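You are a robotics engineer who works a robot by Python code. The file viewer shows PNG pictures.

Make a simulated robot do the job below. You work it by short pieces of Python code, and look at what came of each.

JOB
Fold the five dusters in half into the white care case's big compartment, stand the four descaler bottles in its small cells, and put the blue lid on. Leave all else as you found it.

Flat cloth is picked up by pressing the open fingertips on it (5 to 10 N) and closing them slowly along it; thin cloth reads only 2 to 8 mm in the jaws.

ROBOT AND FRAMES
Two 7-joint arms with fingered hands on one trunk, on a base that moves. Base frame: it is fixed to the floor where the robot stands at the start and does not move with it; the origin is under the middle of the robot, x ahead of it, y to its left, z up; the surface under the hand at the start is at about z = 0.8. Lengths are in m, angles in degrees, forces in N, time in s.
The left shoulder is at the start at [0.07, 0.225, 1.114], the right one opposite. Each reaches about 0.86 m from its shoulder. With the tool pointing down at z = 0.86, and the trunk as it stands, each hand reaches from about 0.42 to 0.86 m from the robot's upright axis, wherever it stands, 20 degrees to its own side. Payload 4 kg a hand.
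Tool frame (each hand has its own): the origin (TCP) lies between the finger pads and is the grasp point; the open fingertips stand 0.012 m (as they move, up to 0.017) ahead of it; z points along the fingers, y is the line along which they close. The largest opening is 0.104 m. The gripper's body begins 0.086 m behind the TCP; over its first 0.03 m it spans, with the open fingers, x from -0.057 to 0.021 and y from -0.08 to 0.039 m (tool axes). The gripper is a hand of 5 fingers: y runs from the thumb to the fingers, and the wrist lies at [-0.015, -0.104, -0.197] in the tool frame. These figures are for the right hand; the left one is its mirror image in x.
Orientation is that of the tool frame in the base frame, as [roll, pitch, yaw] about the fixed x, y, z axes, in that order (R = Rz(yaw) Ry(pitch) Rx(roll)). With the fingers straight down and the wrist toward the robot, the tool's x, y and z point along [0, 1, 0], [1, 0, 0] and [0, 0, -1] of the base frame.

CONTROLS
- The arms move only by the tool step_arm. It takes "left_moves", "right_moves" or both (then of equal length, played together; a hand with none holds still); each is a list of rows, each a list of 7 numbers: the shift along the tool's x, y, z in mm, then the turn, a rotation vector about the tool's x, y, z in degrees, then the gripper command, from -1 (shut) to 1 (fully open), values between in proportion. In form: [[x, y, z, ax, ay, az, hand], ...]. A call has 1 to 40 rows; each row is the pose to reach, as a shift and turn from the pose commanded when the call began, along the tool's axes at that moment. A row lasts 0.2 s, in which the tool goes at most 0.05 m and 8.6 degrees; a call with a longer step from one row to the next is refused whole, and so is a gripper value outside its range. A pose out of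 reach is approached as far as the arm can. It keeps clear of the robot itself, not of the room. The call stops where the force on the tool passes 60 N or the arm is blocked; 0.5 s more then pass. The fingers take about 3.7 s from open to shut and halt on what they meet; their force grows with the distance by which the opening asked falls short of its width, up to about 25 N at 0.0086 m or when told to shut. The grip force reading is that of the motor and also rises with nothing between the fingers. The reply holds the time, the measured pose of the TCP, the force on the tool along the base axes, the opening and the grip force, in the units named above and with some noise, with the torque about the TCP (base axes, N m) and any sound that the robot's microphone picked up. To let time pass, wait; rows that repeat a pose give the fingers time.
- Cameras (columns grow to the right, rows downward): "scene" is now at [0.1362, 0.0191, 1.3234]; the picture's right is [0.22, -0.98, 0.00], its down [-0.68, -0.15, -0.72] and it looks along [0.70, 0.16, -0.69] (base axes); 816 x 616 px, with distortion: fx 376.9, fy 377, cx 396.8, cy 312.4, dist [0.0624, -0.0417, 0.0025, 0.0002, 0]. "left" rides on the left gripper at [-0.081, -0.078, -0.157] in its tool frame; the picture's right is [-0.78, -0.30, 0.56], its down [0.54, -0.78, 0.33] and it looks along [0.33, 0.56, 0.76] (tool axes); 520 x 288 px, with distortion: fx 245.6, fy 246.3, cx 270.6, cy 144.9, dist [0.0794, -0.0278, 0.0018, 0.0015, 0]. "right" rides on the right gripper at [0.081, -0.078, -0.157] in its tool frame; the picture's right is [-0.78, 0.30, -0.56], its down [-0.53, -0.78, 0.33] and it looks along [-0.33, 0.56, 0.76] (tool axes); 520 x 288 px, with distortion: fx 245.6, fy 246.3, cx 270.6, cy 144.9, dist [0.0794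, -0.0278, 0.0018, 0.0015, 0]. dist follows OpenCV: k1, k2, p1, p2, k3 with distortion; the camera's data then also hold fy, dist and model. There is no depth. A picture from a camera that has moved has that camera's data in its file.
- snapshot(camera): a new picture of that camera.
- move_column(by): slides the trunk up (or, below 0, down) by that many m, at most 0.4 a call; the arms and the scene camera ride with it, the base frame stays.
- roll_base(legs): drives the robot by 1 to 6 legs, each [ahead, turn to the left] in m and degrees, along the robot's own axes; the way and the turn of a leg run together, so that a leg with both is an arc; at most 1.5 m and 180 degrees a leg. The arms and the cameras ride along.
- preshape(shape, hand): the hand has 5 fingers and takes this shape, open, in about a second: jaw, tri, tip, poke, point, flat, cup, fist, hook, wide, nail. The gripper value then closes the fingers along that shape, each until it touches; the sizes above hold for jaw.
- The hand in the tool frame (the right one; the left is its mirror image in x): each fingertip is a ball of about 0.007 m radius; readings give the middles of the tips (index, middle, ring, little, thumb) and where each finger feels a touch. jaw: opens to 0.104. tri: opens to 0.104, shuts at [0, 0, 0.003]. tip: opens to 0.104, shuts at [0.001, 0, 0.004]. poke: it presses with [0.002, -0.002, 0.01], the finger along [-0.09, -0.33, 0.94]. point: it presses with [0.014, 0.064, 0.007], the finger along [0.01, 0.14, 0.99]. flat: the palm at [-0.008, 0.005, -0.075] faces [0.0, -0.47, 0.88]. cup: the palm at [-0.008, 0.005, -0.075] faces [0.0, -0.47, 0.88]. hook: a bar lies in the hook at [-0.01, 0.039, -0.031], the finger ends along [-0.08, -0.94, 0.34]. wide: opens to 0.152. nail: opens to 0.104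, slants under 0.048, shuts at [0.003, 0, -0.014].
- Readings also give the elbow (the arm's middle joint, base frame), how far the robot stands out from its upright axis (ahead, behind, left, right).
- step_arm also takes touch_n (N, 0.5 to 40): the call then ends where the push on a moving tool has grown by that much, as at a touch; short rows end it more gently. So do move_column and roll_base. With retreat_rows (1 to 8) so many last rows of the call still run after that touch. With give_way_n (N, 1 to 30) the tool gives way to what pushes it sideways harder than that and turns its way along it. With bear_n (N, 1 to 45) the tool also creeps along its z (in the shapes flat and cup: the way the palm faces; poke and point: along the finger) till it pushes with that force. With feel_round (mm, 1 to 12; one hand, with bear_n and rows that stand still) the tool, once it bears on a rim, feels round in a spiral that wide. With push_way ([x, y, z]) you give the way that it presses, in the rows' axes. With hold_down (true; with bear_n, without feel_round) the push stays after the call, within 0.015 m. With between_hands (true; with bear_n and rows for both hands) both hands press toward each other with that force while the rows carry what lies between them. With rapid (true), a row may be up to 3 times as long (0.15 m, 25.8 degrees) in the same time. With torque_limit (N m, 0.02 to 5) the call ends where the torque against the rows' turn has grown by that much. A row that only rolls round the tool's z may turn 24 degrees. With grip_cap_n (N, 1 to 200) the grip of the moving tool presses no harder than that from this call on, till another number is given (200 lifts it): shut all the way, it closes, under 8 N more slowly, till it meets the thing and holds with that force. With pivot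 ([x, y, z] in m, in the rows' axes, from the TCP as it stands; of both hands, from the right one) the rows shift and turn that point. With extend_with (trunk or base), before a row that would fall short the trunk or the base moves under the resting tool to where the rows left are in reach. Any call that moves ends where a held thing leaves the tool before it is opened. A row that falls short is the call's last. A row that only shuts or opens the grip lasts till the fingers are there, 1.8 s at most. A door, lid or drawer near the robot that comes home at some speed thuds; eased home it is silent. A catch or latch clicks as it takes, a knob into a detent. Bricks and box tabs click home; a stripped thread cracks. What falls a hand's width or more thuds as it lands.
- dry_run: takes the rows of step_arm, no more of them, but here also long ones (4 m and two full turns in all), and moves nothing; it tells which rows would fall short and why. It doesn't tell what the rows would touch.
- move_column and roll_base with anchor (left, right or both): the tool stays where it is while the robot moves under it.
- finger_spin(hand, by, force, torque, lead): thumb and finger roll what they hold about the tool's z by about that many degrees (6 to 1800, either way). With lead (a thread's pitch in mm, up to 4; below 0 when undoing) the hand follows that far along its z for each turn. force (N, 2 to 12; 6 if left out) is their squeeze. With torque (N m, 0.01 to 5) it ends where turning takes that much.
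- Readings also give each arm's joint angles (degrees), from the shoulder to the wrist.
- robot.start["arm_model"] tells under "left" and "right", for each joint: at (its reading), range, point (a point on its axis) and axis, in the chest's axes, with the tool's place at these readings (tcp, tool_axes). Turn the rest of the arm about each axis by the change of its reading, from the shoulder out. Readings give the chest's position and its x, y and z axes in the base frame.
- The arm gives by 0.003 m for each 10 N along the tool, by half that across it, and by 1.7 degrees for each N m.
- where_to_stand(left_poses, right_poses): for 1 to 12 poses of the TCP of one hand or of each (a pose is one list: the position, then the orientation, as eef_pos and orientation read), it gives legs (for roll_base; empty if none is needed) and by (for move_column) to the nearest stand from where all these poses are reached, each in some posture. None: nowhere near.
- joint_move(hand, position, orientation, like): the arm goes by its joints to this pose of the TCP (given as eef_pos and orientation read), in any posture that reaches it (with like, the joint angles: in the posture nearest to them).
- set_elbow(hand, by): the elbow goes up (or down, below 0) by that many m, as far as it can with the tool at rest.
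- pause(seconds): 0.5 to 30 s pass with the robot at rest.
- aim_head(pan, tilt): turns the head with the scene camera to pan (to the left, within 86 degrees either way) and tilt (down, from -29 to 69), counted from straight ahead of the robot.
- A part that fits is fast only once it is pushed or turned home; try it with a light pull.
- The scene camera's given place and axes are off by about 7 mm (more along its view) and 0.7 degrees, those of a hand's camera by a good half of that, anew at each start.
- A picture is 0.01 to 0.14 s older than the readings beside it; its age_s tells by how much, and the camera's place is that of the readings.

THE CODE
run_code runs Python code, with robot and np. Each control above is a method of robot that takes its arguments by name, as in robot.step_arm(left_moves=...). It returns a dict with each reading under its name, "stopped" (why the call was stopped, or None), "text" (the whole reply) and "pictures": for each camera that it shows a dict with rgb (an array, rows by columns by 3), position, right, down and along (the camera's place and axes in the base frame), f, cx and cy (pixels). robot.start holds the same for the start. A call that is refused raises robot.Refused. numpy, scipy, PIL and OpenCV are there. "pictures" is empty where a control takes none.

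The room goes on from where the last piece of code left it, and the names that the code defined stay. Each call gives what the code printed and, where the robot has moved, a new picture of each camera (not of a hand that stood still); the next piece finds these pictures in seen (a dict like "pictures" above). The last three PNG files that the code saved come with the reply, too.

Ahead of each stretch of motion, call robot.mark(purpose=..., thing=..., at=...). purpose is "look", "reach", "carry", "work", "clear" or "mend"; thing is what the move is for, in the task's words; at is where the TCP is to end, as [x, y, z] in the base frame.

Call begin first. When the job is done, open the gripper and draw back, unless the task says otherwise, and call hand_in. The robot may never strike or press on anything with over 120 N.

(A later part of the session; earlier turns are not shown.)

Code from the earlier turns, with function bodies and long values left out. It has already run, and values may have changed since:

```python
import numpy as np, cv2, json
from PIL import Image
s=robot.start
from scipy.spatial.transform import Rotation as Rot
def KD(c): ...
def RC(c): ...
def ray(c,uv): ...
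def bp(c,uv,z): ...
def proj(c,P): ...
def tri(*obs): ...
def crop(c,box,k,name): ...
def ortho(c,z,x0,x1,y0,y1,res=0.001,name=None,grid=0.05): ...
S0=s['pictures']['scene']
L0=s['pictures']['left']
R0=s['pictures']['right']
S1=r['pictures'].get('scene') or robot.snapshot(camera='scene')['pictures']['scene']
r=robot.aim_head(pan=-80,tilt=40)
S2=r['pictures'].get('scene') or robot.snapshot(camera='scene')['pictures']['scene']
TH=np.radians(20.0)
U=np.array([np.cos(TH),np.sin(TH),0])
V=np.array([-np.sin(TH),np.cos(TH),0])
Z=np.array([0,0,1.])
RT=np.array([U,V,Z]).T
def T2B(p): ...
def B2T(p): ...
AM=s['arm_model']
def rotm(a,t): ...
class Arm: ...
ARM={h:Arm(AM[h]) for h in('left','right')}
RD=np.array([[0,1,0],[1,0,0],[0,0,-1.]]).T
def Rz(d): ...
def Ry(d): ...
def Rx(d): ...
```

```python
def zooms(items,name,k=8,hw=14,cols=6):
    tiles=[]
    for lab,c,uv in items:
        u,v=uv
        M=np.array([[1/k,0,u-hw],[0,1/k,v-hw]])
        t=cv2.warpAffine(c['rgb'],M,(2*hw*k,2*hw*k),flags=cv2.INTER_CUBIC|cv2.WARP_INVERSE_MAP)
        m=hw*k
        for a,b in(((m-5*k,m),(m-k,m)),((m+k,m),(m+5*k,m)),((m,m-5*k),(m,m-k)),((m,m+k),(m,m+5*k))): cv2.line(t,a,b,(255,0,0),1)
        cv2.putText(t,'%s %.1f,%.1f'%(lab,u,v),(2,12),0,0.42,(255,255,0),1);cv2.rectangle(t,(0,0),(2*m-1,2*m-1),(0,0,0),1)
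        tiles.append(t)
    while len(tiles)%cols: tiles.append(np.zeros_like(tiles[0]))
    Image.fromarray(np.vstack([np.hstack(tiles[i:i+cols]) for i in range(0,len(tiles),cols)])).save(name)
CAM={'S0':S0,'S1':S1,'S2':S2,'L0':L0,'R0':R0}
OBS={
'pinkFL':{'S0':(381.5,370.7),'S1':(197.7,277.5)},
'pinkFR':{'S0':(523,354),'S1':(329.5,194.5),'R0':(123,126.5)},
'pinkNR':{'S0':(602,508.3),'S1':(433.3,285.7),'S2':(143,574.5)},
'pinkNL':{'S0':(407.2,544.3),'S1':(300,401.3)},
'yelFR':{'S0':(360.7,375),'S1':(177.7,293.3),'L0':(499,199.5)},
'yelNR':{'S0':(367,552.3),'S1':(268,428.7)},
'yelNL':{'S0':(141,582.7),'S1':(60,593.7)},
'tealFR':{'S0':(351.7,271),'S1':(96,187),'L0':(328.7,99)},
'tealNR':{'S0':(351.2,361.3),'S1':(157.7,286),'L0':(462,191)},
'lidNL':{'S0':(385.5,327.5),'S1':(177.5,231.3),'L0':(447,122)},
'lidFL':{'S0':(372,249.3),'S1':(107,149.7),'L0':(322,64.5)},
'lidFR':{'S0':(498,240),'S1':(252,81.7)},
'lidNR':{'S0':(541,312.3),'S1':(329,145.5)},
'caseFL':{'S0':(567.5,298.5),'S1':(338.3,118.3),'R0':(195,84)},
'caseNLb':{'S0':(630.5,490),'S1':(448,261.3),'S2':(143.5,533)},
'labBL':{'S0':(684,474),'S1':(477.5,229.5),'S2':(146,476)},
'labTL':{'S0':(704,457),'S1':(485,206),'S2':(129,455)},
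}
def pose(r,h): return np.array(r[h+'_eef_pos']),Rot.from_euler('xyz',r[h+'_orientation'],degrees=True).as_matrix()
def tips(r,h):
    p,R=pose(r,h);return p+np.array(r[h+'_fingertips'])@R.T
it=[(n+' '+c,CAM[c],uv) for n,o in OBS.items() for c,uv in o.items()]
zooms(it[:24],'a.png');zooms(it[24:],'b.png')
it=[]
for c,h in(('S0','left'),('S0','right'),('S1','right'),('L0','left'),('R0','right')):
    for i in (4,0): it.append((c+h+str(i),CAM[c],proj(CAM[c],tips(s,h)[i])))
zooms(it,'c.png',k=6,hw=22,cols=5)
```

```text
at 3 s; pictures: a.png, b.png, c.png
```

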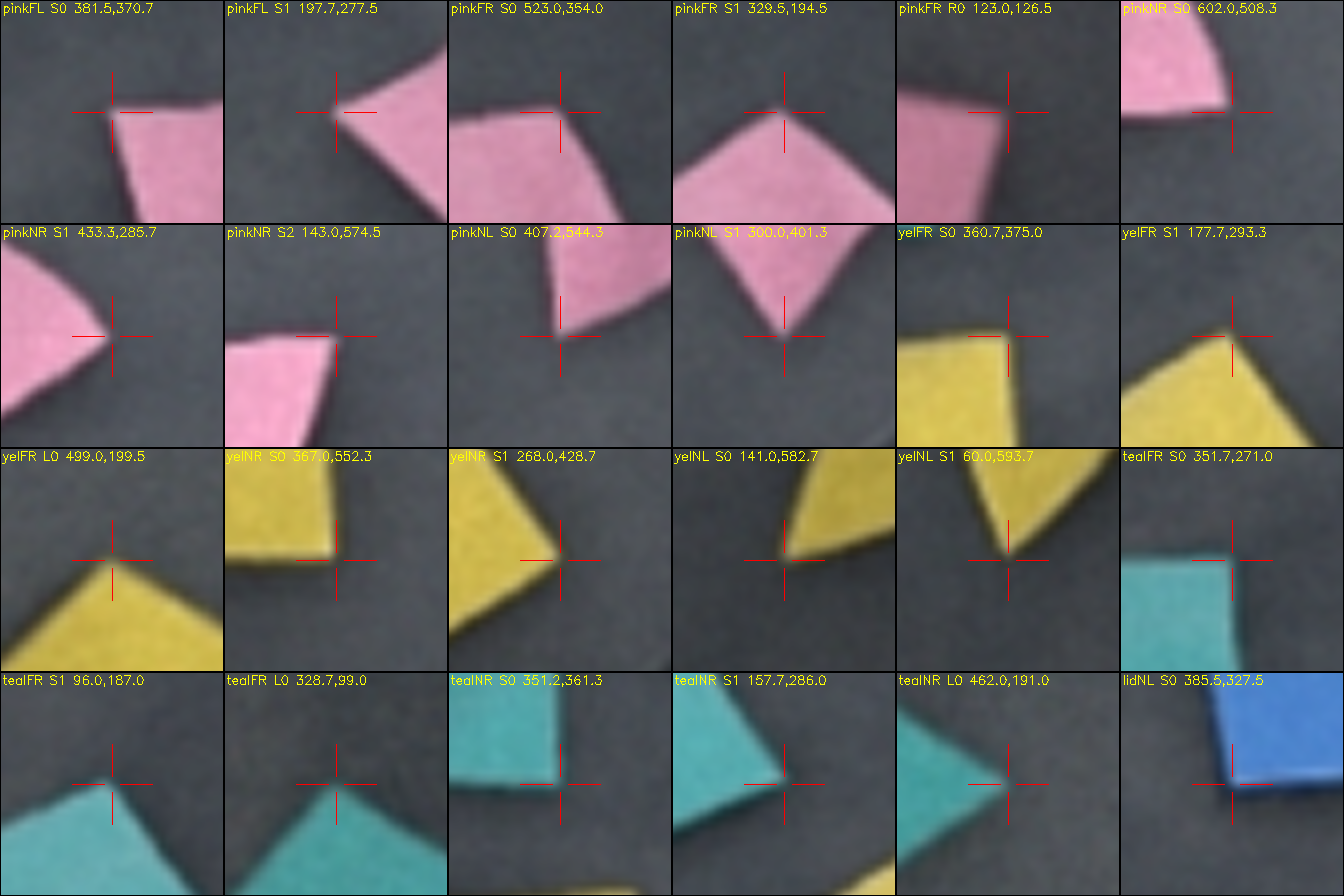

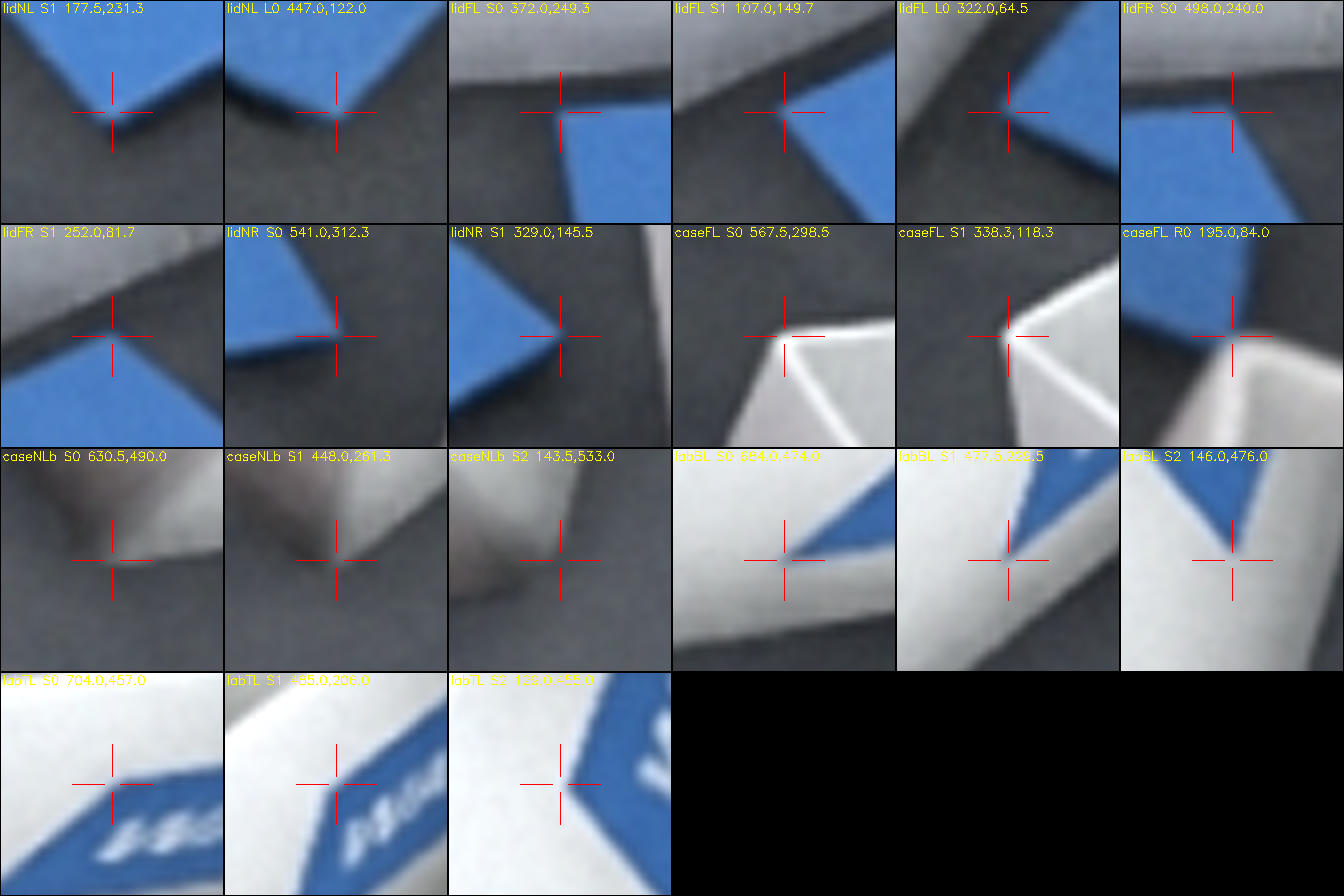

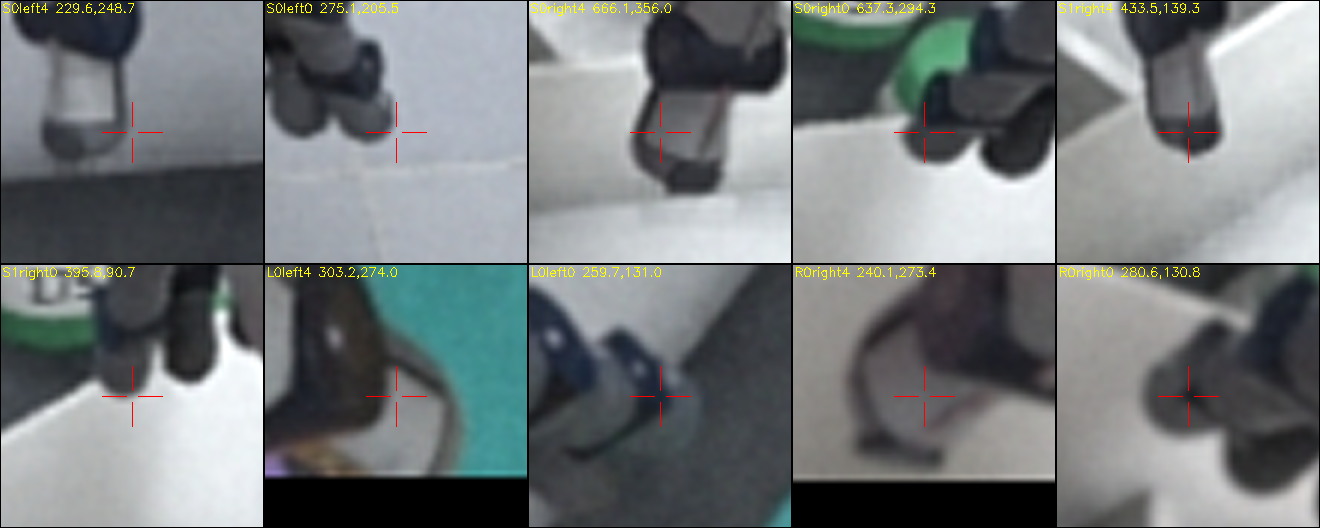

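```python
from scipy.optimize import least_squares
OBS['caseFL']['R0']=(196.5,85.5);OBS['caseNLb']['S0']=(631.5,490.3);OBS['labTL']={'S0':(703.7,456.8),'S1':(484.3,206.2),'S2':(129.5,455.5)}
TIPOBS=[('S0',tips(s,'left')[4],(221.6,247.5)),('S0',tips(s,'left')[0],(270.1,202.3)),('S0',tips(s,'right')[4],(668.1,356.8)),('S0',tips(s,'right')[0],(639.5,294.3)),
('S1',tips(s,'right')[4],(433,137)),('S1',tips(s,'right')[0],(394.6,86.4)),
('L0',tips(s,'left')[4],(304,276)),('L0',tips(s,'left')[0],(260,133)),('R0',tips(s,'right')[4],(238.6,271.6)),('R0',tips(s,'right')[0],(280.4,130.3))]
CAL={'S':np.zeros(6),'L':np.zeros(6),'R':np.zeros(6)}
def fix(c,k,x=None):
    x=CAL[k] if x is None else x
    R=RC(c);d=dict(c);d['position']=np.array(c['position'])+R@x[:3]
    R2=R@Rot.from_rotvec(x[3:]).as_matrix();d['right'],d['down'],d['along']=R2.T
    return d
ZT=None
def grp(n):
    if n[:3] in('pin','yel','tea','ora','pur'): return 0
    if n[:3]=='lid': return 1
    return None
def bundle(verbose=True):
    names=list(OBS)
    P0=np.array([bp(CAM[list(OBS[n])[0]],list(OBS[n].values())[0],0.82) for n in names])
    def res(x):
        cal={'S':x[0:6],'L':x[6:12],'R':x[12:18]};zs=x[18:20];P=x[20:].reshape(-1,3)
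        C={k:fix(c,k[0],cal[k[0]]) for k,c in CAM.items()}
        r=[]
        for n,p in zip(names,P):
            for k,uv in OBS[n].items(): r+=list((proj(C[k],p)-uv)/0.6)
            g=grp(n)
            if g is not None: r.append((p[2]-zs[g])/(0.0015 if g==0 else 0.0005))
            if n=='caseNLb': r.append((p[2]-zs[0]+0.002)/0.002)
        for k,p,uv in TIPOBS: r+=list((proj(C[k],p)-uv)/(1.2 if k[0]=='S' else 2.0))
        if ZT is not None: r.append((zs[0]-ZT)/0.001)
        r+=list(cal['S']/[.005,.005,.008,.009,.009,.009])+list(cal['L']/[.003,.003,.004,.005,.005,.005])+list(cal['R']/[.003,.003,.004,.005,.005,.005])
        return np.array(r)
    o=least_squares(res,np.r_[np.zeros(18),0.803,0.812,P0.ravel()],x_scale=0.01,loss='soft_l1',f_scale=2)
    x=o.x;CAL.update(S=x[:6],L=x[6:12],R=x[12:18])
    if verbose:
        print('rms',np.sqrt(np.mean(o.fun**2)),'z',x[18:20]);print(CAL)
        for n,p in zip(names,x[20:].reshape(-1,3)): print(n,B2T(p))
    return dict(zip(names,x[20:].reshape(-1,3)))
PTS=bundle()
def rows_for(p0,R0_,poses):
    return [list(np.r_[(p-p0)@R0_*1000,np.degrees(Rot.from_matrix(R0_.T@R).as_rotvec()),g]) for p,R,g in poses]
cur=r
for d,psi in((0.078,0),(0.078,15),(0.078,25),(0.078,35),(0.10,15)):
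    c=np.array([0.412,-0.183,0.83])
    kw={}
    for h,sg in(('left',1),('right',-1)):
        p0,Rr=pose(cur,h)
        kw[h+'_moves']=rows_for(p0,Rr,[(T2B(c+[0,sg*d,0.1]),RT@Rz(-sg*psi)@RD,0),(T2B(c+[0,sg*d,0]),RT@Rz(-sg*psi)@RD,0)])
    print(d,psi,robot.dry_run(**kw)['text'])
```

```text
rms 0.5595503330700506 z [0.8039 0.8103]
{'S': array([-0.0022, -0.0021,  0.0125, -0.0021,  0.0097, -0.0026]), 'L': array([-0.0005, -0.0012, -0.0009,  0.0022,  0.0005, -0.0002]), 'R': array([ 0.0006, -0.0003, -0.0027, -0.0003, -0.0008, -0.0023])}
pinkFL [ 0.5338 -0.0593  0.8039]
pinkFR [ 0.5396 -0.3095  0.8034]
pinkNR [ 0.2874 -0.3124  0.8046]
pinkNL [ 0.2785 -0.0628  0.8039]
yelFR [ 0.5289 -0.0244  0.8037]
yelNR [ 0.2768 -0.0148  0.8041]
yelNL [0.2817 0.2343 0.8039]
tealFR [ 0.8134 -0.0232  0.8035]
tealNR [ 0.5594 -0.0097  0.804 ]
lidNL [ 0.6264 -0.078   0.8103]
lidFL [ 0.8796 -0.0746  0.8103]
lidFR [ 0.8829 -0.3781  0.8104]
lidNR [ 0.6294 -0.3792  0.8103]
caseFL [ 0.5509 -0.3578  0.9167]
caseNLb [ 0.3031 -0.3618  0.8027]
labBL [ 0.3022 -0.4163  0.8379]
labTL [ 0.3046 -0.4196  0.8818]
0.078 0 every row is in reach
left fingertips at the last pose, as now bent (base frame): [[0.479, 0.057, 0.827], [0.475, 0.073, 0.826], [0.47, 0.089, 0.83], [0.462, 0.102, 0.849], [0.367, 0.022, 0.828]]
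right fingertips at the last pose, as now bent (base frame): [[0.529, -0.079, 0.827], [0.536, -0.094, 0.826], [0.541, -0.11, 0.83], [0.545, -0.125, 0.849], [0.421, -0.124, 0.828]]
0.078 15 every row is in reach
left fingertips at the last pose, as now bent (base frame): [[0.481, 0.041, 0.827], [0.481, 0.058, 0.826], [0.48, 0.075, 0.83], [0.476, 0.09, 0.849], [0.364, 0.037, 0.828]]
right fingertips at the last pose, as now bent (base frame): [[0.521, -0.066, 0.827], [0.531, -0.079, 0.826], [0.541, -0.093, 0.83], [0.548, -0.107, 0.849], [0.428, -0.138, 0.828]]
0.078 25 every row is in reach
left fingertips at the last pose, as now bent (base frame): [[0.48, 0.031, 0.827], [0.483, 0.048, 0.826], [0.485, 0.065, 0.83], [0.483, 0.08, 0.849], [0.364, 0.048, 0.828]]
right fingertips at the last pose, as now bent (base frame): [[0.513, -0.059, 0.827], [0.526, -0.07, 0.826], [0.538, -0.082, 0.83], [0.547, -0.094, 0.849], [0.435, -0.146, 0.828]]
0.078 35 every row is in reach
left fingertips at the last pose, as now bent (base frame): [[0.477, 0.022, 0.827], [0.483, 0.038, 0.826], [0.488, 0.054, 0.83], [0.489, 0.069, 0.849], [0.366, 0.058, 0.828]]
right fingertips at the last pose, as now bent (base frame): [[0.505, -0.053, 0.827], [0.519, -0.062, 0.826], [0.533, -0.072, 0.83], [0.544, -0.082, 0.849], [0.443, -0.153, 0.828]]
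0.1 15 every row is in reach
left fingertips at the last pose, as now bent (base frame): [[0.474, 0.062, 0.827], [0.473, 0.079, 0.826], [0.473, 0.096, 0.83], [0.468, 0.111, 0.849], [0.357, 0.058, 0.828]]
right fingertips at the last pose, as now bent (base frame): [[0.528, -0.087, 0.827], [0.539, -0.1, 0.826], [0.548, -0.114, 0.83], [0.555, -0.128, 0.849], [0.436, -0.159, 0.828]]
at 3 s; pictures: scene
```

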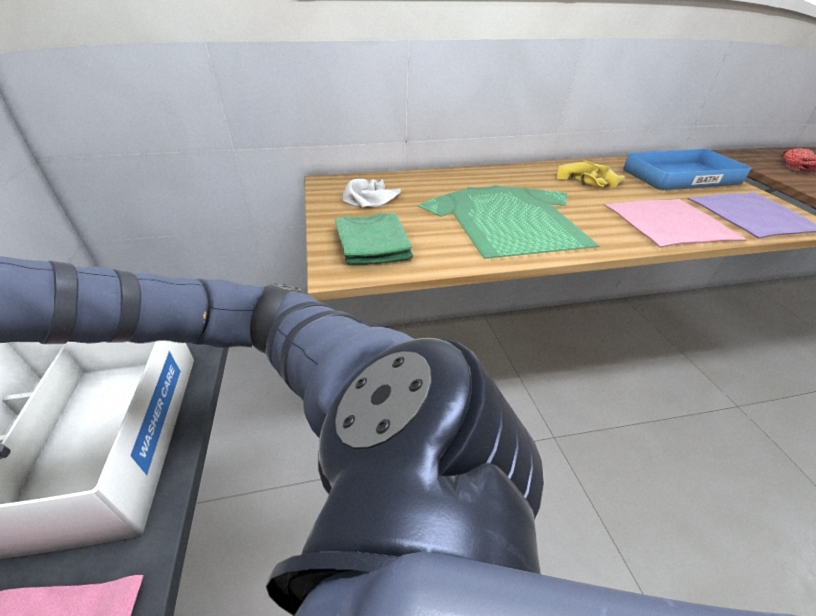

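```python
S0c=fix(S0,'S');S1c=fix(S1,'S');S2c=fix(S2,'S');R0c=fix(R0,'R');L0c=fix(L0,'L')
def boxpts(lo,hi):
    return np.array([[x,y,z] for x in(lo[0],hi[0]) for y in(lo[1],hi[1]) for z in(lo[2],hi[2])])
EDG=[(0,1),(2,3),(4,5),(6,7),(0,2),(1,3),(4,6),(5,7),(0,4),(1,5),(2,6),(3,7)]
def overlay(c,segs,box,k,name=None,col=(255,0,0),pts=()):
    M=np.array([[1/k,0,box[0]],[0,1/k,box[1]]])
    t=cv2.warpAffine(c['rgb'],M,(int((box[2]-box[0])*k),int((box[3]-box[1])*k)),flags=cv2.INTER_CUBIC|cv2.WARP_INVERSE_MAP)
    for a,b in segs:
        q=(proj(c,np.linspace(a,b,12))-box[:2])*k
        cv2.polylines(t,[np.round(np.clip(q,-5000,5000)*16).astype(np.int32)],False,col,1,cv2.LINE_AA,4)
    for p in pts:
        q=(proj(c,np.array(p))-box[:2])*k;cv2.circle(t,(int(q[0]),int(q[1])),3,(255,255,0),1)
    if name:Image.fromarray(t).save(name)
    return t
def camsegs(c,lo=(-0.021,-0.021,-0.025),hi=(0.021,0.021,-0.002)):
    P=boxpts(lo,hi)@RC(c).T+c['position'];return [(P[a],P[b]) for a,b in EDG]
a=overlay(S0c,camsegs(L0),(130,40,290,170),5,pts=[L0['position']]);b=overlay(S0c,camsegs(R0),(630,190,790,320),5,pts=[R0['position']])
Image.fromarray(np.hstack([a,b])).save('a.png')
def casesegs(u0,u1,v0,v1,zt,ud,zd,zf=0.806,t=0.004,yaw=0):
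    c=np.array([(u0+u1)/2,(v0+v1)/2,0])
    f=lambda p:T2B((np.array(p)-c)@Rz(yaw).T+c)
    P=f(boxpts((u0,v0,0.802),(u1,v1,zt)));sg=[(P[a],P[b]) for a,b in EDG]
    sg+=[(f([ud,v0+t,zd]),f([ud,v1-t,zd])),(f([ud,v0+t,zf]),f([ud,v1-t,zf])),(f([ud,v0+t,zf]),f([ud,v0+t,zd]))]
    for i in(1,2,3):
        v=v0+t/2+(v1-v0-t)*i/4;sg.append((f([ud,v,zd]),f([u1-t,v,zd])))
    return sg
sg=casesegs(0.301,0.555,-0.659,-0.358,0.917,0.474,0.865)
overlay(S1c,sg,(320,30,620,280),5,'b.png');overlay(S2c,sg,(0,320,240,580),4,'c.png')
```

```text
at 3 s; pictures: a.png, b.png, c.png
```

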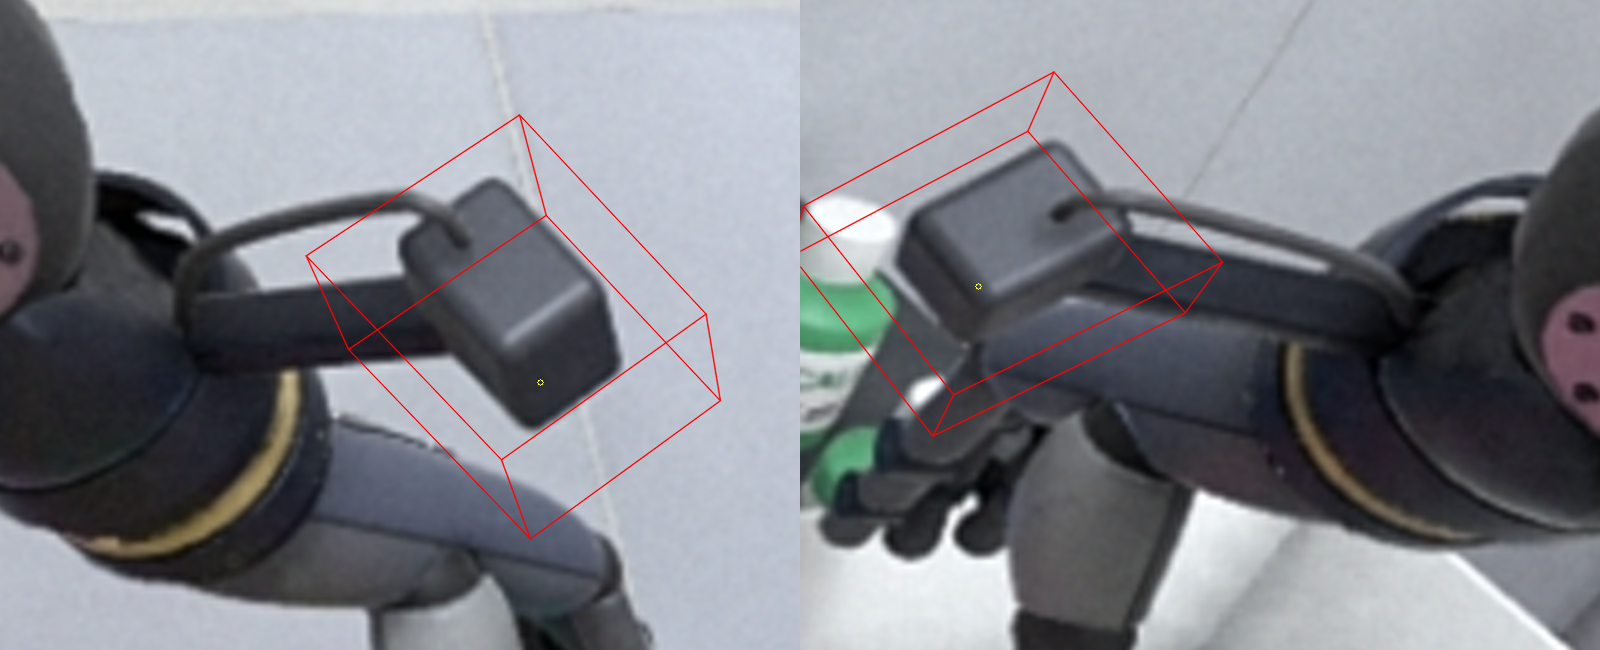

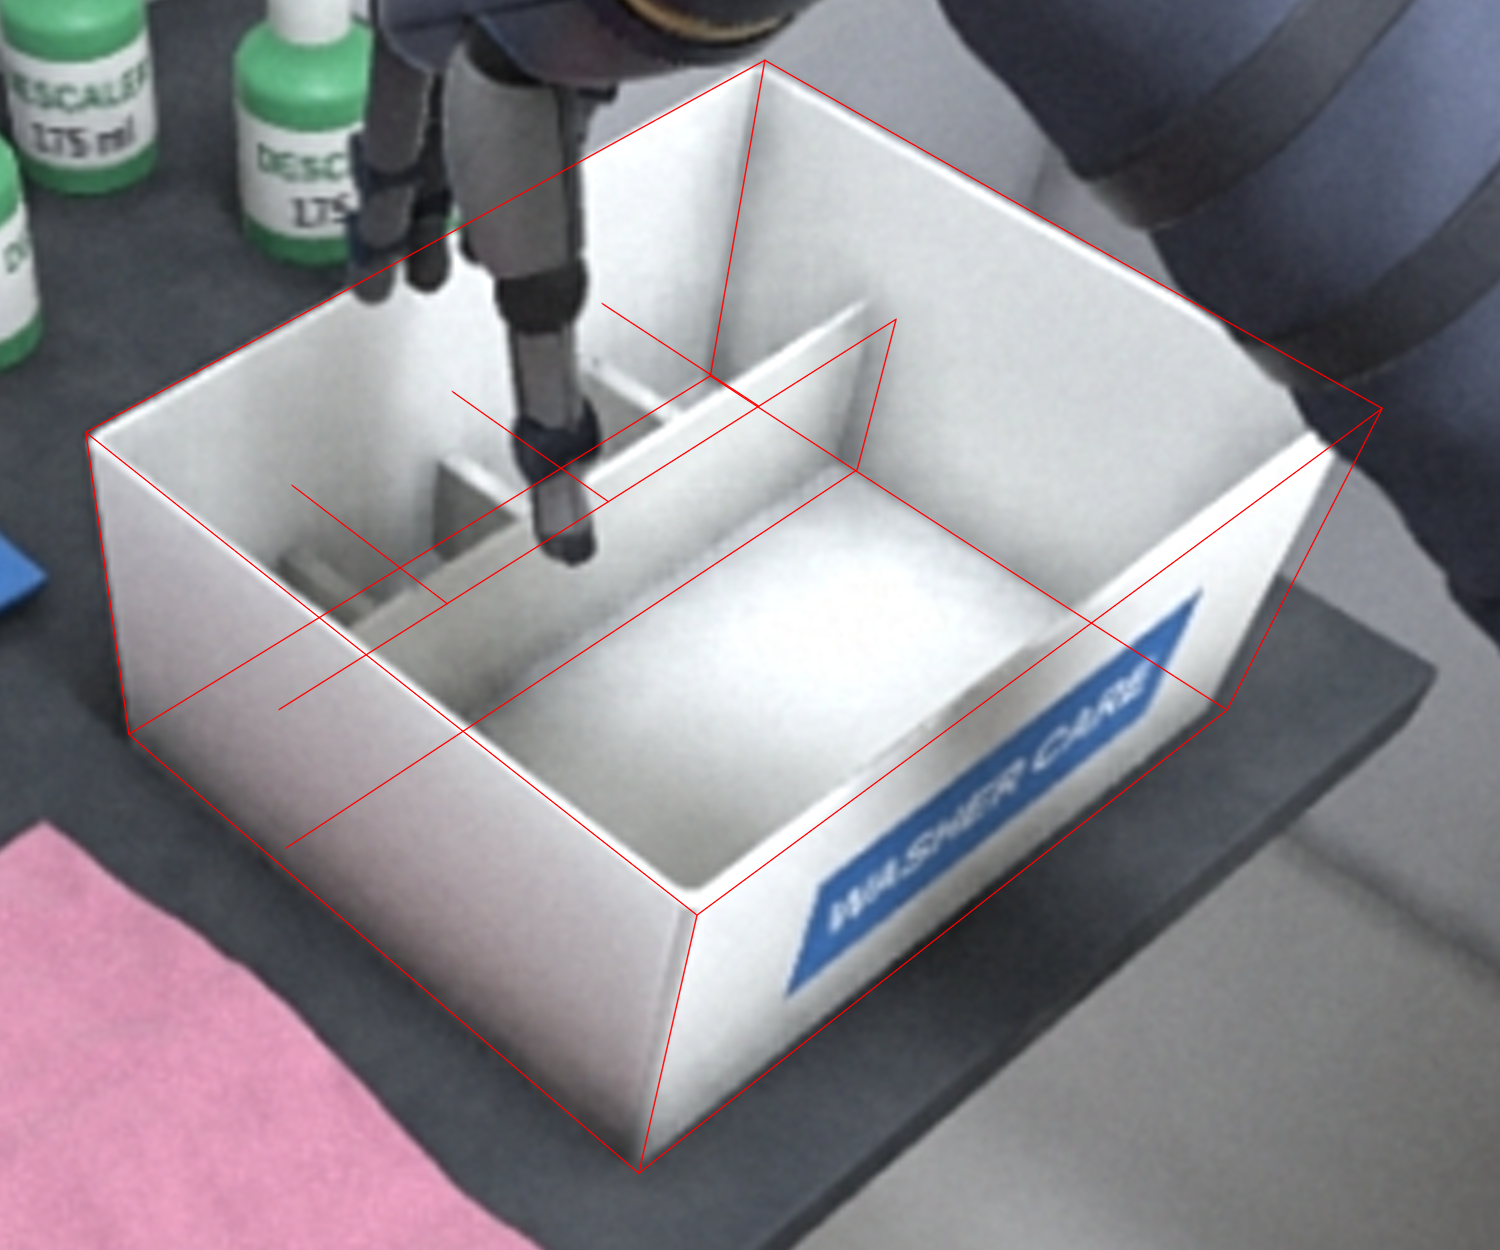

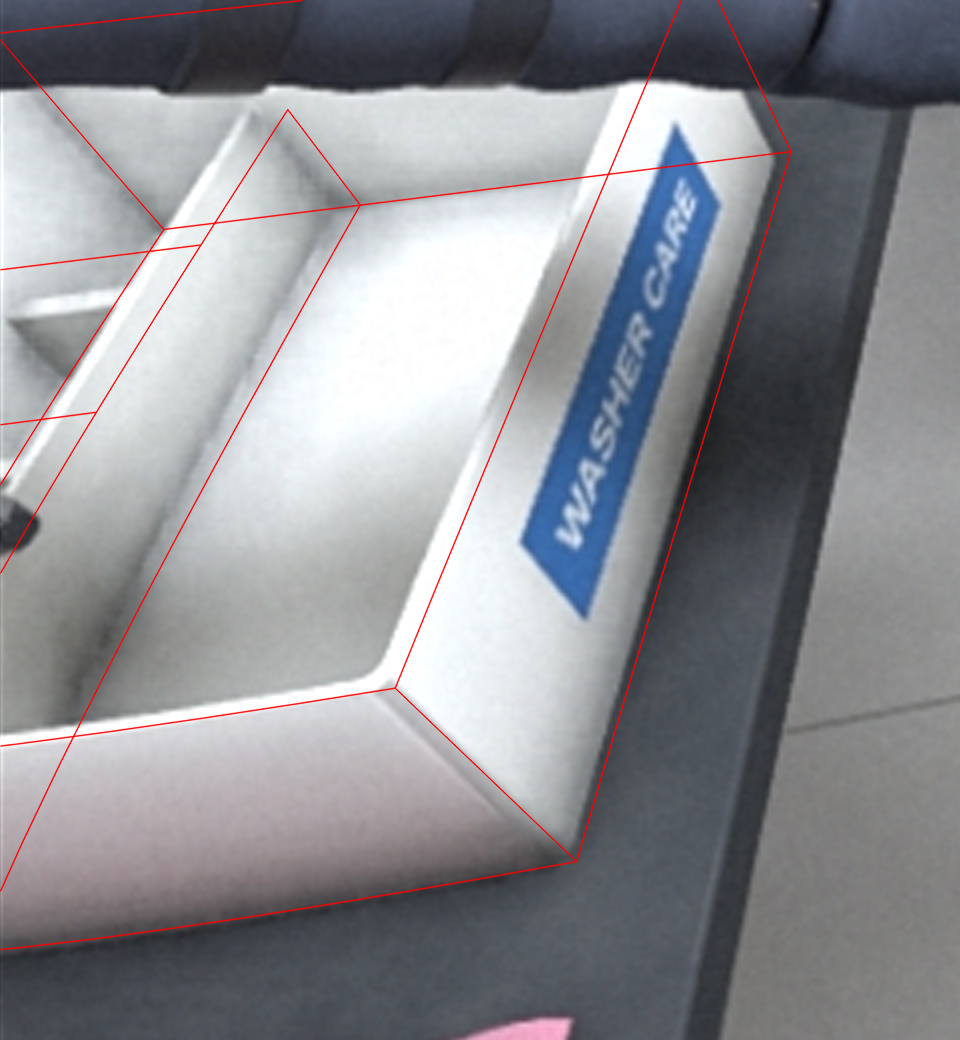

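```python
robot.mark(purpose="look",thing="orange and purple dusters",at=[0.5434,0.313,1.0496])
cur=robot.aim_head(pan=72,tilt=48)
S3=cur['pictures'].get('scene') or robot.snapshot(camera='scene')['pictures']['scene']
S3c=fix(S3,'S')
def toT(c):
    d=dict(c)
    for k in('position','right','down','along'): d[k]=B2T(c[k])
    return d
ortho(toT(S3c),0.804,0.1,1.0,-0.2,0.9,0.001,'a.png')
```

```text
at 6 s; pictures: scene, a.png
```

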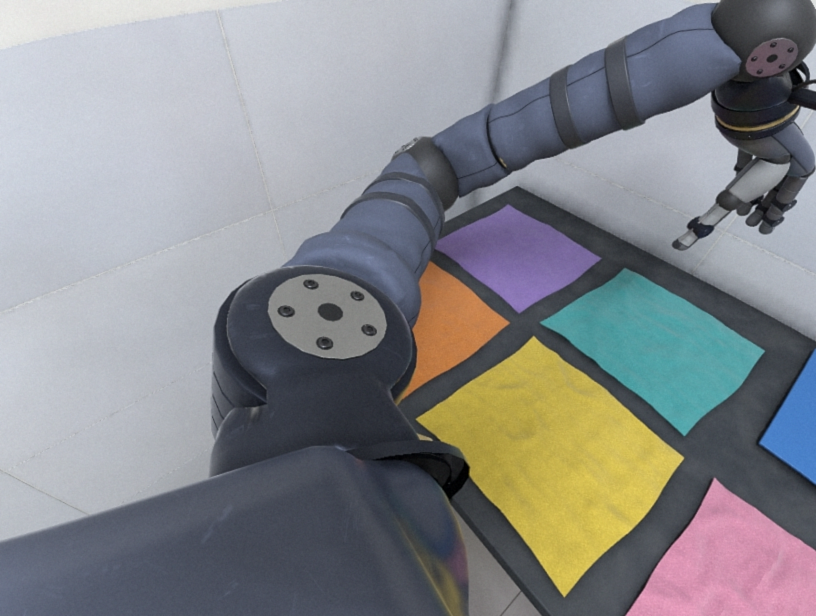

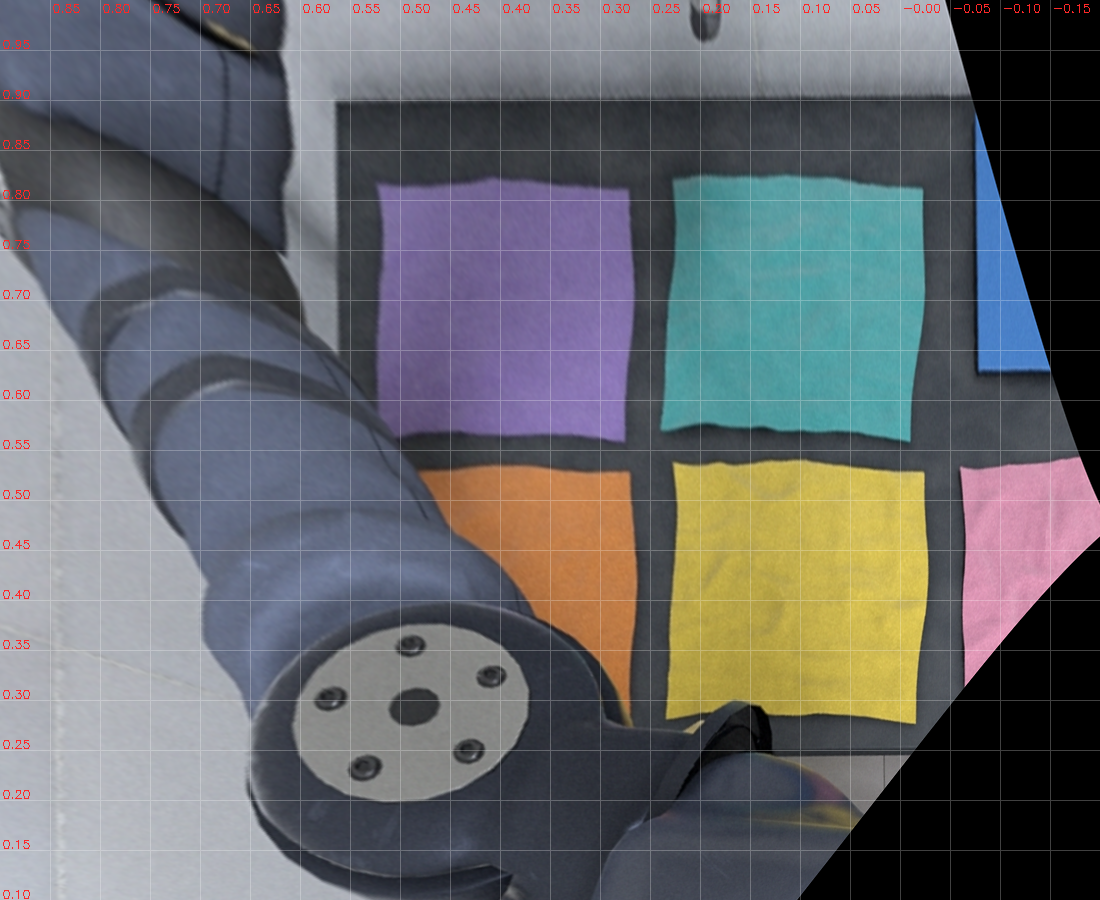

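```python
c=toT(S3c)
print('cam',c['position'],'corner dir',ray(c,[(510,10),(495,95)]))
print('joint left wall',ray(c,[(0,312),(272,211)]),'back joint',ray(c,[(590,173),(720,225)]))
print('back wall joint',B2T(tri((S0c,(271,212)),(L0c,(66,30)))[0]), B2T(tri((S0c,(517,197.5)),(R0c,(428,57)))[0]))
print('floor',bp(c,[(0,468),(80,512),(120,425),(200,395)],0))

def reltraj(starts,wps,vmax=0.2,wmax=36,sm=0.5):
    """starts: {h:(p,R,g)}; wps: list of dict {h:(p,R,g), 'v':speed,'T':min time}; gives smoothed poses each 0.2 s"""
    hs=list(starts);seq={h:[starts[h]] for h in hs};ts=[0]
    for w in wps:
        T=w.get('T',0.02)
        for h in hs:
            a=seq[h][-1];b=w.get(h,a);b=tuple(a[i] if b[i] is None else b[i] for i in range(3));seq[h].append(b)
            T=max(T,np.linalg.norm(b[0]-a[0])/w.get('v',vmax),np.degrees(Rot.from_matrix(a[1].T@b[1]).magnitude())/wmax)
        ts.append(ts[-1]+T)
    n=int(np.ceil((ts[-1]+sm)/0.2-1e-6));sc=(n*0.2-sm)/ts[-1];ts=np.array(ts)*sc
    out={}
    for h in hs:
        R0_=seq[h][0][1]
        X=np.array([np.r_[p,Rot.from_matrix(R0_.T@R).as_rotvec(),g] for p,R,g in seq[h]])
        res=[]
        for i in range(1,n+1):
            tt=np.linspace(i*0.2-sm,i*0.2,21)
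            x=np.array([np.interp(tt,ts,X[:,j]).mean() for j in range(7)])
            res.append((x[:3],R0_@Rot.from_rotvec(x[3:6]).as_matrix(),float(np.clip(x[6],-1,1))))
        out[h]=res
    return out
G={'left':1.0,'right':1.0}
def brief(r,hs=('left','right')):
    print('t',r['t'],'stopped',r['stopped'],'base',np.round(B2T(list(r['robot x, y, heading'][:2])+[0])[:2],3),round(r['robot x, y, heading'][2]-20,1),'chest',r['chest position'][2])
    for h in hs:
        p,R=pose(r,h)
        print(' ',h,B2T(p),'rpy(T)',np.round(Rot.from_matrix(RT.T@R@RD.T).as_euler('xyz',degrees=True),1),'F',np.round(B2T(r[h+'_force']),1),'w',r[h+'_grip_width'],'gf',r[h+'_grasp_force'],'q',r[h+'_joint angles'],'elb',np.round(B2T(r[h+'_elbow']),2))
    ex=[l for l in r['text'].split('\n') if not l.startswith(('t:','left_','right_','trunk travel','robot x','stands out','chest ','head pan'))]+[l for l in r['text'].split('\n') if 'touch' in l and l.startswith(('left_','right_'))]
    if ex: print('  ',' | '.join(ex))
def HT(h,p,yaw=0,pitch=0,roll=0,g=None):
    """pose from table frame: yaw about z, pitch about v (+ = fingers back toward the robot), roll about u"""
    return (T2B(p),RT@Ry(pitch)@Rx(roll)@Rz(yaw)@RD,g)
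def plan(wps,**k):
    hs=[h for h in('left','right') if any(h in w for w in wps)]
    st={h:(*pose(cur,h),G[h]) for h in hs}
    tr=reltraj(st,wps,**k)
    return {h+'_moves':rows_for(st[h][0],st[h][1],tr[h]) for h in hs},tr
def go(wps,dry=False,vmax=0.2,wmax=36,sm=0.5,quiet=False,**kw):
    global cur
    mv,tr=plan(wps,vmax=vmax,wmax=wmax,sm=sm)
    n=len(list(mv.values())[0])
    d=robot.dry_run(**mv)['text']
    if dry or not d.startswith('every row is in reach'):
        print(n,'rows;',d[:900])
        if not dry: raise RuntimeError('not in reach')
        return tr
    cur=robot.step_arm(**mv,**kw)
    for h in tr:G[h]=tr[h][-1][2]
    if not quiet: brief(cur,list(tr))
    return cur
def snap(cam='scene'):
    return fix(robot.snapshot(camera=cam)['pictures'][cam],cam[0].upper())
def ikT(h,stand,cz,P,q=None):
    """stand=(u,v,heading) table frame"""
    Rb=RT@Rz(stand[2]);o=T2B([stand[0],stand[1],cz])
    q,e,a,Ps=ARM[h].ik((P[0]-o)@Rb,Rb.T@P[1],q)
    return q,e,a,B2T(Ps@Rb.T+o)
def pair(c,yaw=0,d=0.078,psi=22,pitch=0,g=None,**k):
    c=np.array(c,float);w=dict(k)
    for h,sg in(('left',1),('right',-1)):
        p=c+Rz(yaw)@[0,sg*d,0]
        w[h]=(T2B(p),RT@Rz(yaw)@Ry(pitch)@Rz(-sg*psi)@RD,g)
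    return w
def chk(stand,cz,w):
    o=''
    for h in('left','right'):
        if h in w:
            q,e,a,Ps=ikT(h,stand,cz,w[h]);o+=' %s e%.3f a%.1f q%s elb%s'%(h[0],e,a,np.round(np.degrees(q)).astype(int),np.round(Ps[3],2))
    print(stand,cz,o)
cz=1.1135
chk((0,0,62),cz,pair([0.405,0.395,0.815],90));chk((0,0,68),cz,pair([0.405,0.395,0.815],90));chk((0,0,62),cz,pair([0.405,0.395,1.03],90));chk((0,0,35),cz,pair([0.405,0.395,0.815],0))
for st in((-0.10,-0.28,-15),(-0.12,-0.25,-20)):
    for p in([0.47,-0.508,1.04],[0.47,-0.508,0.9],[0.37,-0.508,0.85]):chk(st,cz,pair(p,0))
```

```text
cam [0.1035 0.0583 1.3092] corner dir [[ 0.7724  0.613  -0.166 ]
 [ 0.7461  0.59   -0.3085]]
joint left wall [[-0.2724  0.8078 -0.5228]
 [ 0.2601  0.8104 -0.5249]] back joint [[ 0.8326  0.3581 -0.4225]
 [ 0.8913  0.1016 -0.4419]]
back wall joint [0.2909 0.0072 1.2371] [ 0.2574 -0.0983  1.2168]
floor [[-0.6396  1.2407  0.    ]
 [-0.4481  0.9244  0.    ]
 [-0.2815  1.1566  0.    ]
 [-0.0189  1.1009  0.    ]]
(0, 0, 62) 1.1135  l e0.000 a0.0 q[  82    0 -100   93   45  -88  103] elb[0.   0.45 1.06] r e0.000 a0.0 q[ 47  50 -45  92  77 -65 -22] elb[ 0.53 -0.    0.97]
(0, 0, 68) 1.1135  l e0.000 a0.0 q[ 79  -6 -97  87  43 -88  97] elb[-0.01  0.42  1.05] r e0.000 a0.0 q[ 39  59 -38  97  79 -62 -21] elb[ 0.54 -0.01  0.98]
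(0, 0, 62) 1.1135  l e0.000 a0.0 q[ 119    0 -100   92   81  -84   98] elb[-0.01  0.42  1.27] r e0.000 a0.0 q[ 84  54 -61  91  95 -78 -13] elb[0.56 0.02 1.1 ]
(0, 0, 35) 1.1135  l e0.000 a0.0 q[ 57  39 -56  85  77 -64 -23] elb[0.01 0.52 0.98] r e0.000 a0.0 q[  84   11 -101  101   46  -89  108] elb[0.48 0.01 1.08]
(-0.1, -0.28, -15) 1.1135  l e0.000 a0.0 q[107  20 -91  91  73 -79  67] elb[ 0.34 -0.07  1.21] r e0.000 a0.0 q[ 89  38 -67  84  82 -76   8] elb[ 0.12 -0.77  1.12]
(-0.1, -0.28, -15) 1.1135  l e0.000 a0.0 q[ 84  21 -85  95  50 -79  70] elb[ 0.35 -0.07  1.08] r e0.000 a0.0 q[ 66  37 -56  89  66 -70   6] elb[ 0.11 -0.76  1.01]
(-0.1, -0.28, -15) 1.1135  l e0.000 a0.0 q[ 83  19 -95 111  44 -84  89] elb[ 0.35 -0.08  1.08] r e0.000 a0.0 q[ 50  50 -51 111  61 -68  13] elb[ 0.02 -0.8   0.98]
(-0.12, -0.25, -20) 1.1135  l e0.000 a0.0 q[106  21 -91  87  71 -80  66] elb[ 0.34 -0.07  1.2 ] r e0.000 a0.0 q[ 89  28 -65  70  82 -76  -2] elb[ 0.1  -0.72  1.12]
(-0.12, -0.25, -20) 1.1135  l e0.000 a0.0 q[ 83  22 -84  91  50 -79  69] elb[ 0.35 -0.07  1.08] r e0.000 a0.0 q[ 69  28 -57  75  68 -69  -4] elb[ 0.09 -0.71  1.02]
(-0.12, -0.25, -20) 1.1135  l e0.000 a0.0 q[ 83  21 -94 107  44 -84  88] elb[ 0.35 -0.08  1.07] r e0.000 a0.0 q[ 55  42 -54 100  64 -67   5] elb[-0.   -0.76  0.98]
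at 6 s; pictures: none, as the robot has not moved
```

```python
c2=toT(S2c);c3=toT(S3c);c0=toT(S0c)
print('right wall floor line',bp(c2,[(490,313),(700,286)],0))
def onplane(c,uv,ax,val):
    d=ray(c,uv);return c['position']+d*((val-c['position'][ax])/d[:,ax])[:,None]
print('right wall tile top/joints',onplane(c2,[(408,40),(408,141),(210,43),(233,149)],1,-1.55))
for n,uv in(('top',[(0,50),(218,10)]),('j1',[(0,312),(272,211)]),('j2',[(0,470),(205,385)])):
    d=ray(c3,uv);print(n,d[:,1]/-d[:,2],d[:,0]/d[:,1])
d=ray(c0,[(230,43),(559,37),(271,212),(517,197.5)]);print('back',c0['position'],d[:,0]/-d[:,2],d[:,1]/d[:,0])
im=cv2.GaussianBlur(S3['rgb'],(0,0),1.2).astype(float);im=np.clip((im-150)*4,0,255).astype(np.uint8)
Image.fromarray(im).resize((1224,924)).save('a.png')
im=cv2.GaussianBlur(L0['rgb'],(0,0),1.0).astype(float);im=np.clip((im-140)*4,0,255).astype(np.uint8)
Image.fromarray(im).resize((1560,864)).save('b.png')
```

```text
right wall floor line [[-0.7575 -1.5649  0.    ]
 [-2.0552 -1.5946  0.    ]]
right wall tile top/joints [[-0.266  -1.55    1.2007]
 [-0.2747 -1.55    0.9053]
 [ 0.3203 -1.55    1.1966]
 [ 0.3338 -1.55    0.9027]]
top [5.6878 5.7037] [-0.06    0.3247]
j1 [1.545  1.5439] [-0.3372  0.3209]
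j2 [0.8971 0.8206] [-0.6333 -0.086 ]
back [ 0.1452 -0.0278  1.3162] [6.5015 6.5878 1.8511 1.8506] [ 0.2117 -0.5078  0.2149 -0.5043]
at 6 s; pictures: a.png, b.png
```

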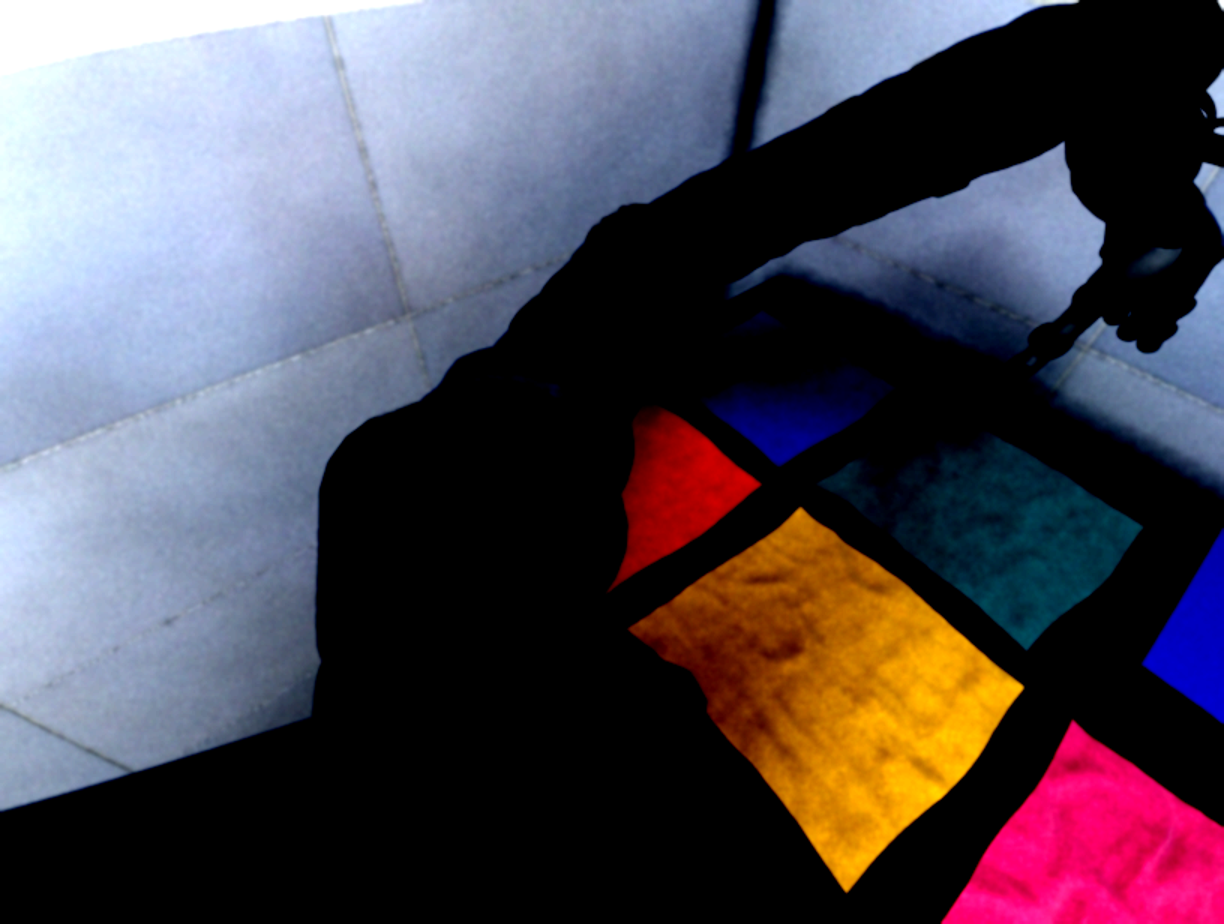

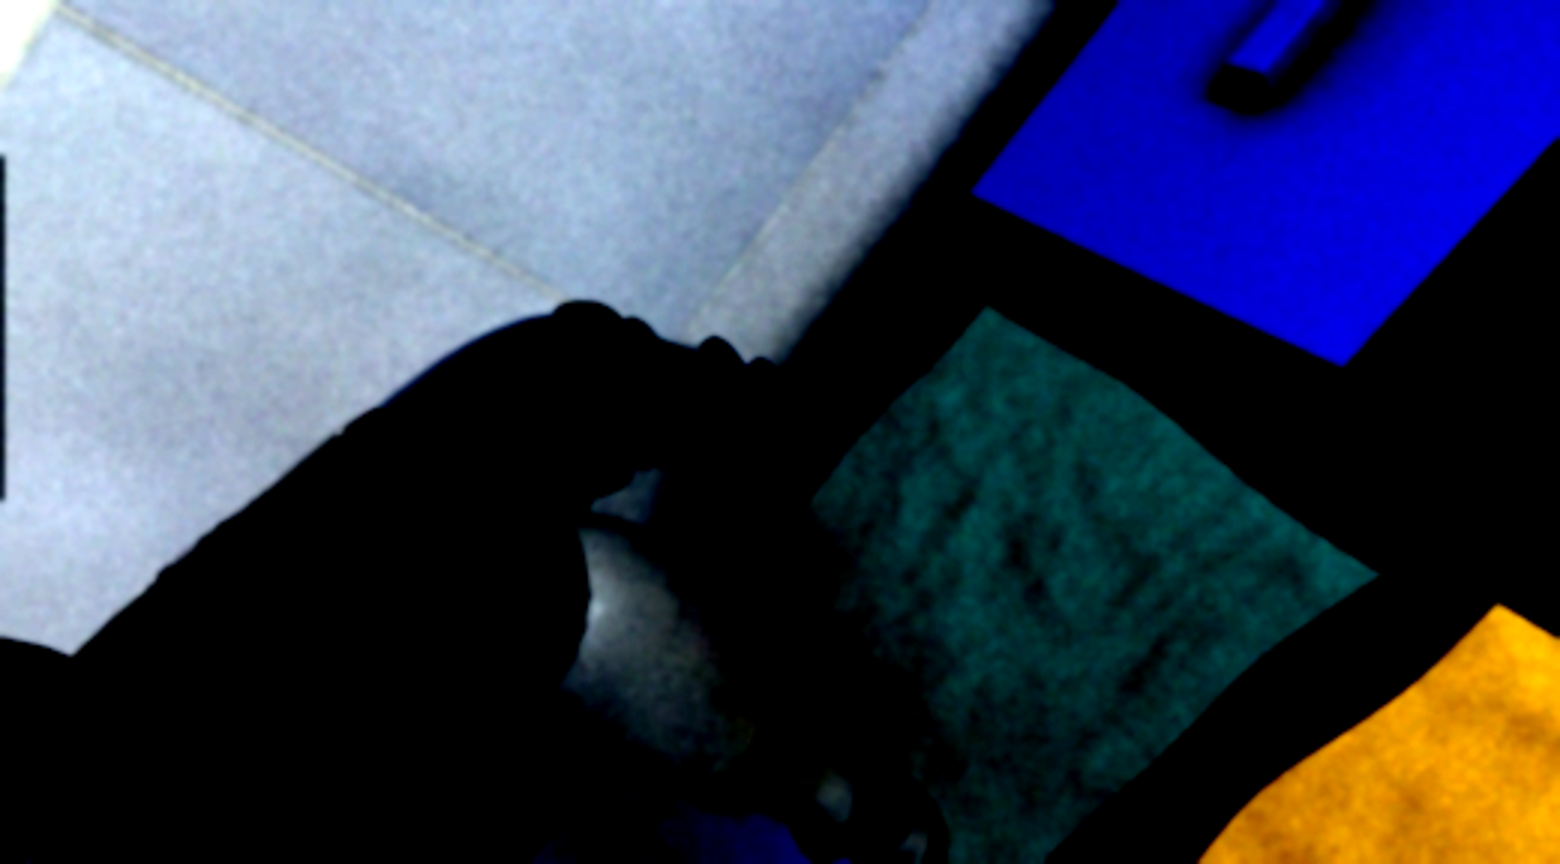

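```python
def gof(w): return w/0.104*2-1
OR=np.array([0.405,0.395,0.804])
robot.mark(purpose="reach",thing="orange duster",at=list(T2B(OR+[0,0,0.012])))
cur=robot.aim_head(pan=-14,tilt=54)
c=Rz(-85)@np.array([OR[0],OR[1]-0.02,0.99])
go([pair(c,5,d=0.092,g=gof(0.06))],vmax=0.22)
print(cur['left_fingertips'],cur['right_fingertips'],cur['stands out'])
S4=snap()
```

```text
t 11.0 stopped None base [-0.002  0.003] -20.0 chest 1.1136
  left [ 0.4004 -0.2794  0.9898] rpy(T) [  0.1   0.2 -17.2] F [ 1.   0.9 -0.4] w 0.0596 gf 0.0 q [100.3, -2.1, -86.6, 96.0, 64.2, -98.4, 97.9] elb [0.44 0.05 1.17]
  right [ 0.4167 -0.4625  0.9901] rpy(T) [-0.1 -0.1 26.8] F [ 1.1  1.4 -0.2] w 0.0592 gf 0.2 q [56.2, 52.5, -27.0, 97.7, 82.4, -89.9, -15.4] elb [ 0.07 -0.54  1.01]
   left joints allow a turn about the tool's z of: [180.0, -60.0] | right joints allow a turn about the tool's z of: [200.0, -140.0]
[[-0.0057, 0.0364, 0.0048], [0.0116, 0.0372, 0.0042], [0.027, 0.0372, -0.0009], [0.043, 0.0394, -0.0111], [0.0005, -0.0375, 0.0027]] [[0.0064, 0.0375, 0.004], [-0.0106, 0.0368, 0.0036], [-0.0265, 0.0377, -0.0001], [-0.0426, 0.0392, -0.0116], [0.0002, -0.0379, 0.0027]] [0.62, 0.27, 0.31, 0.56]
at 11 s; pictures: scene, right, left
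```

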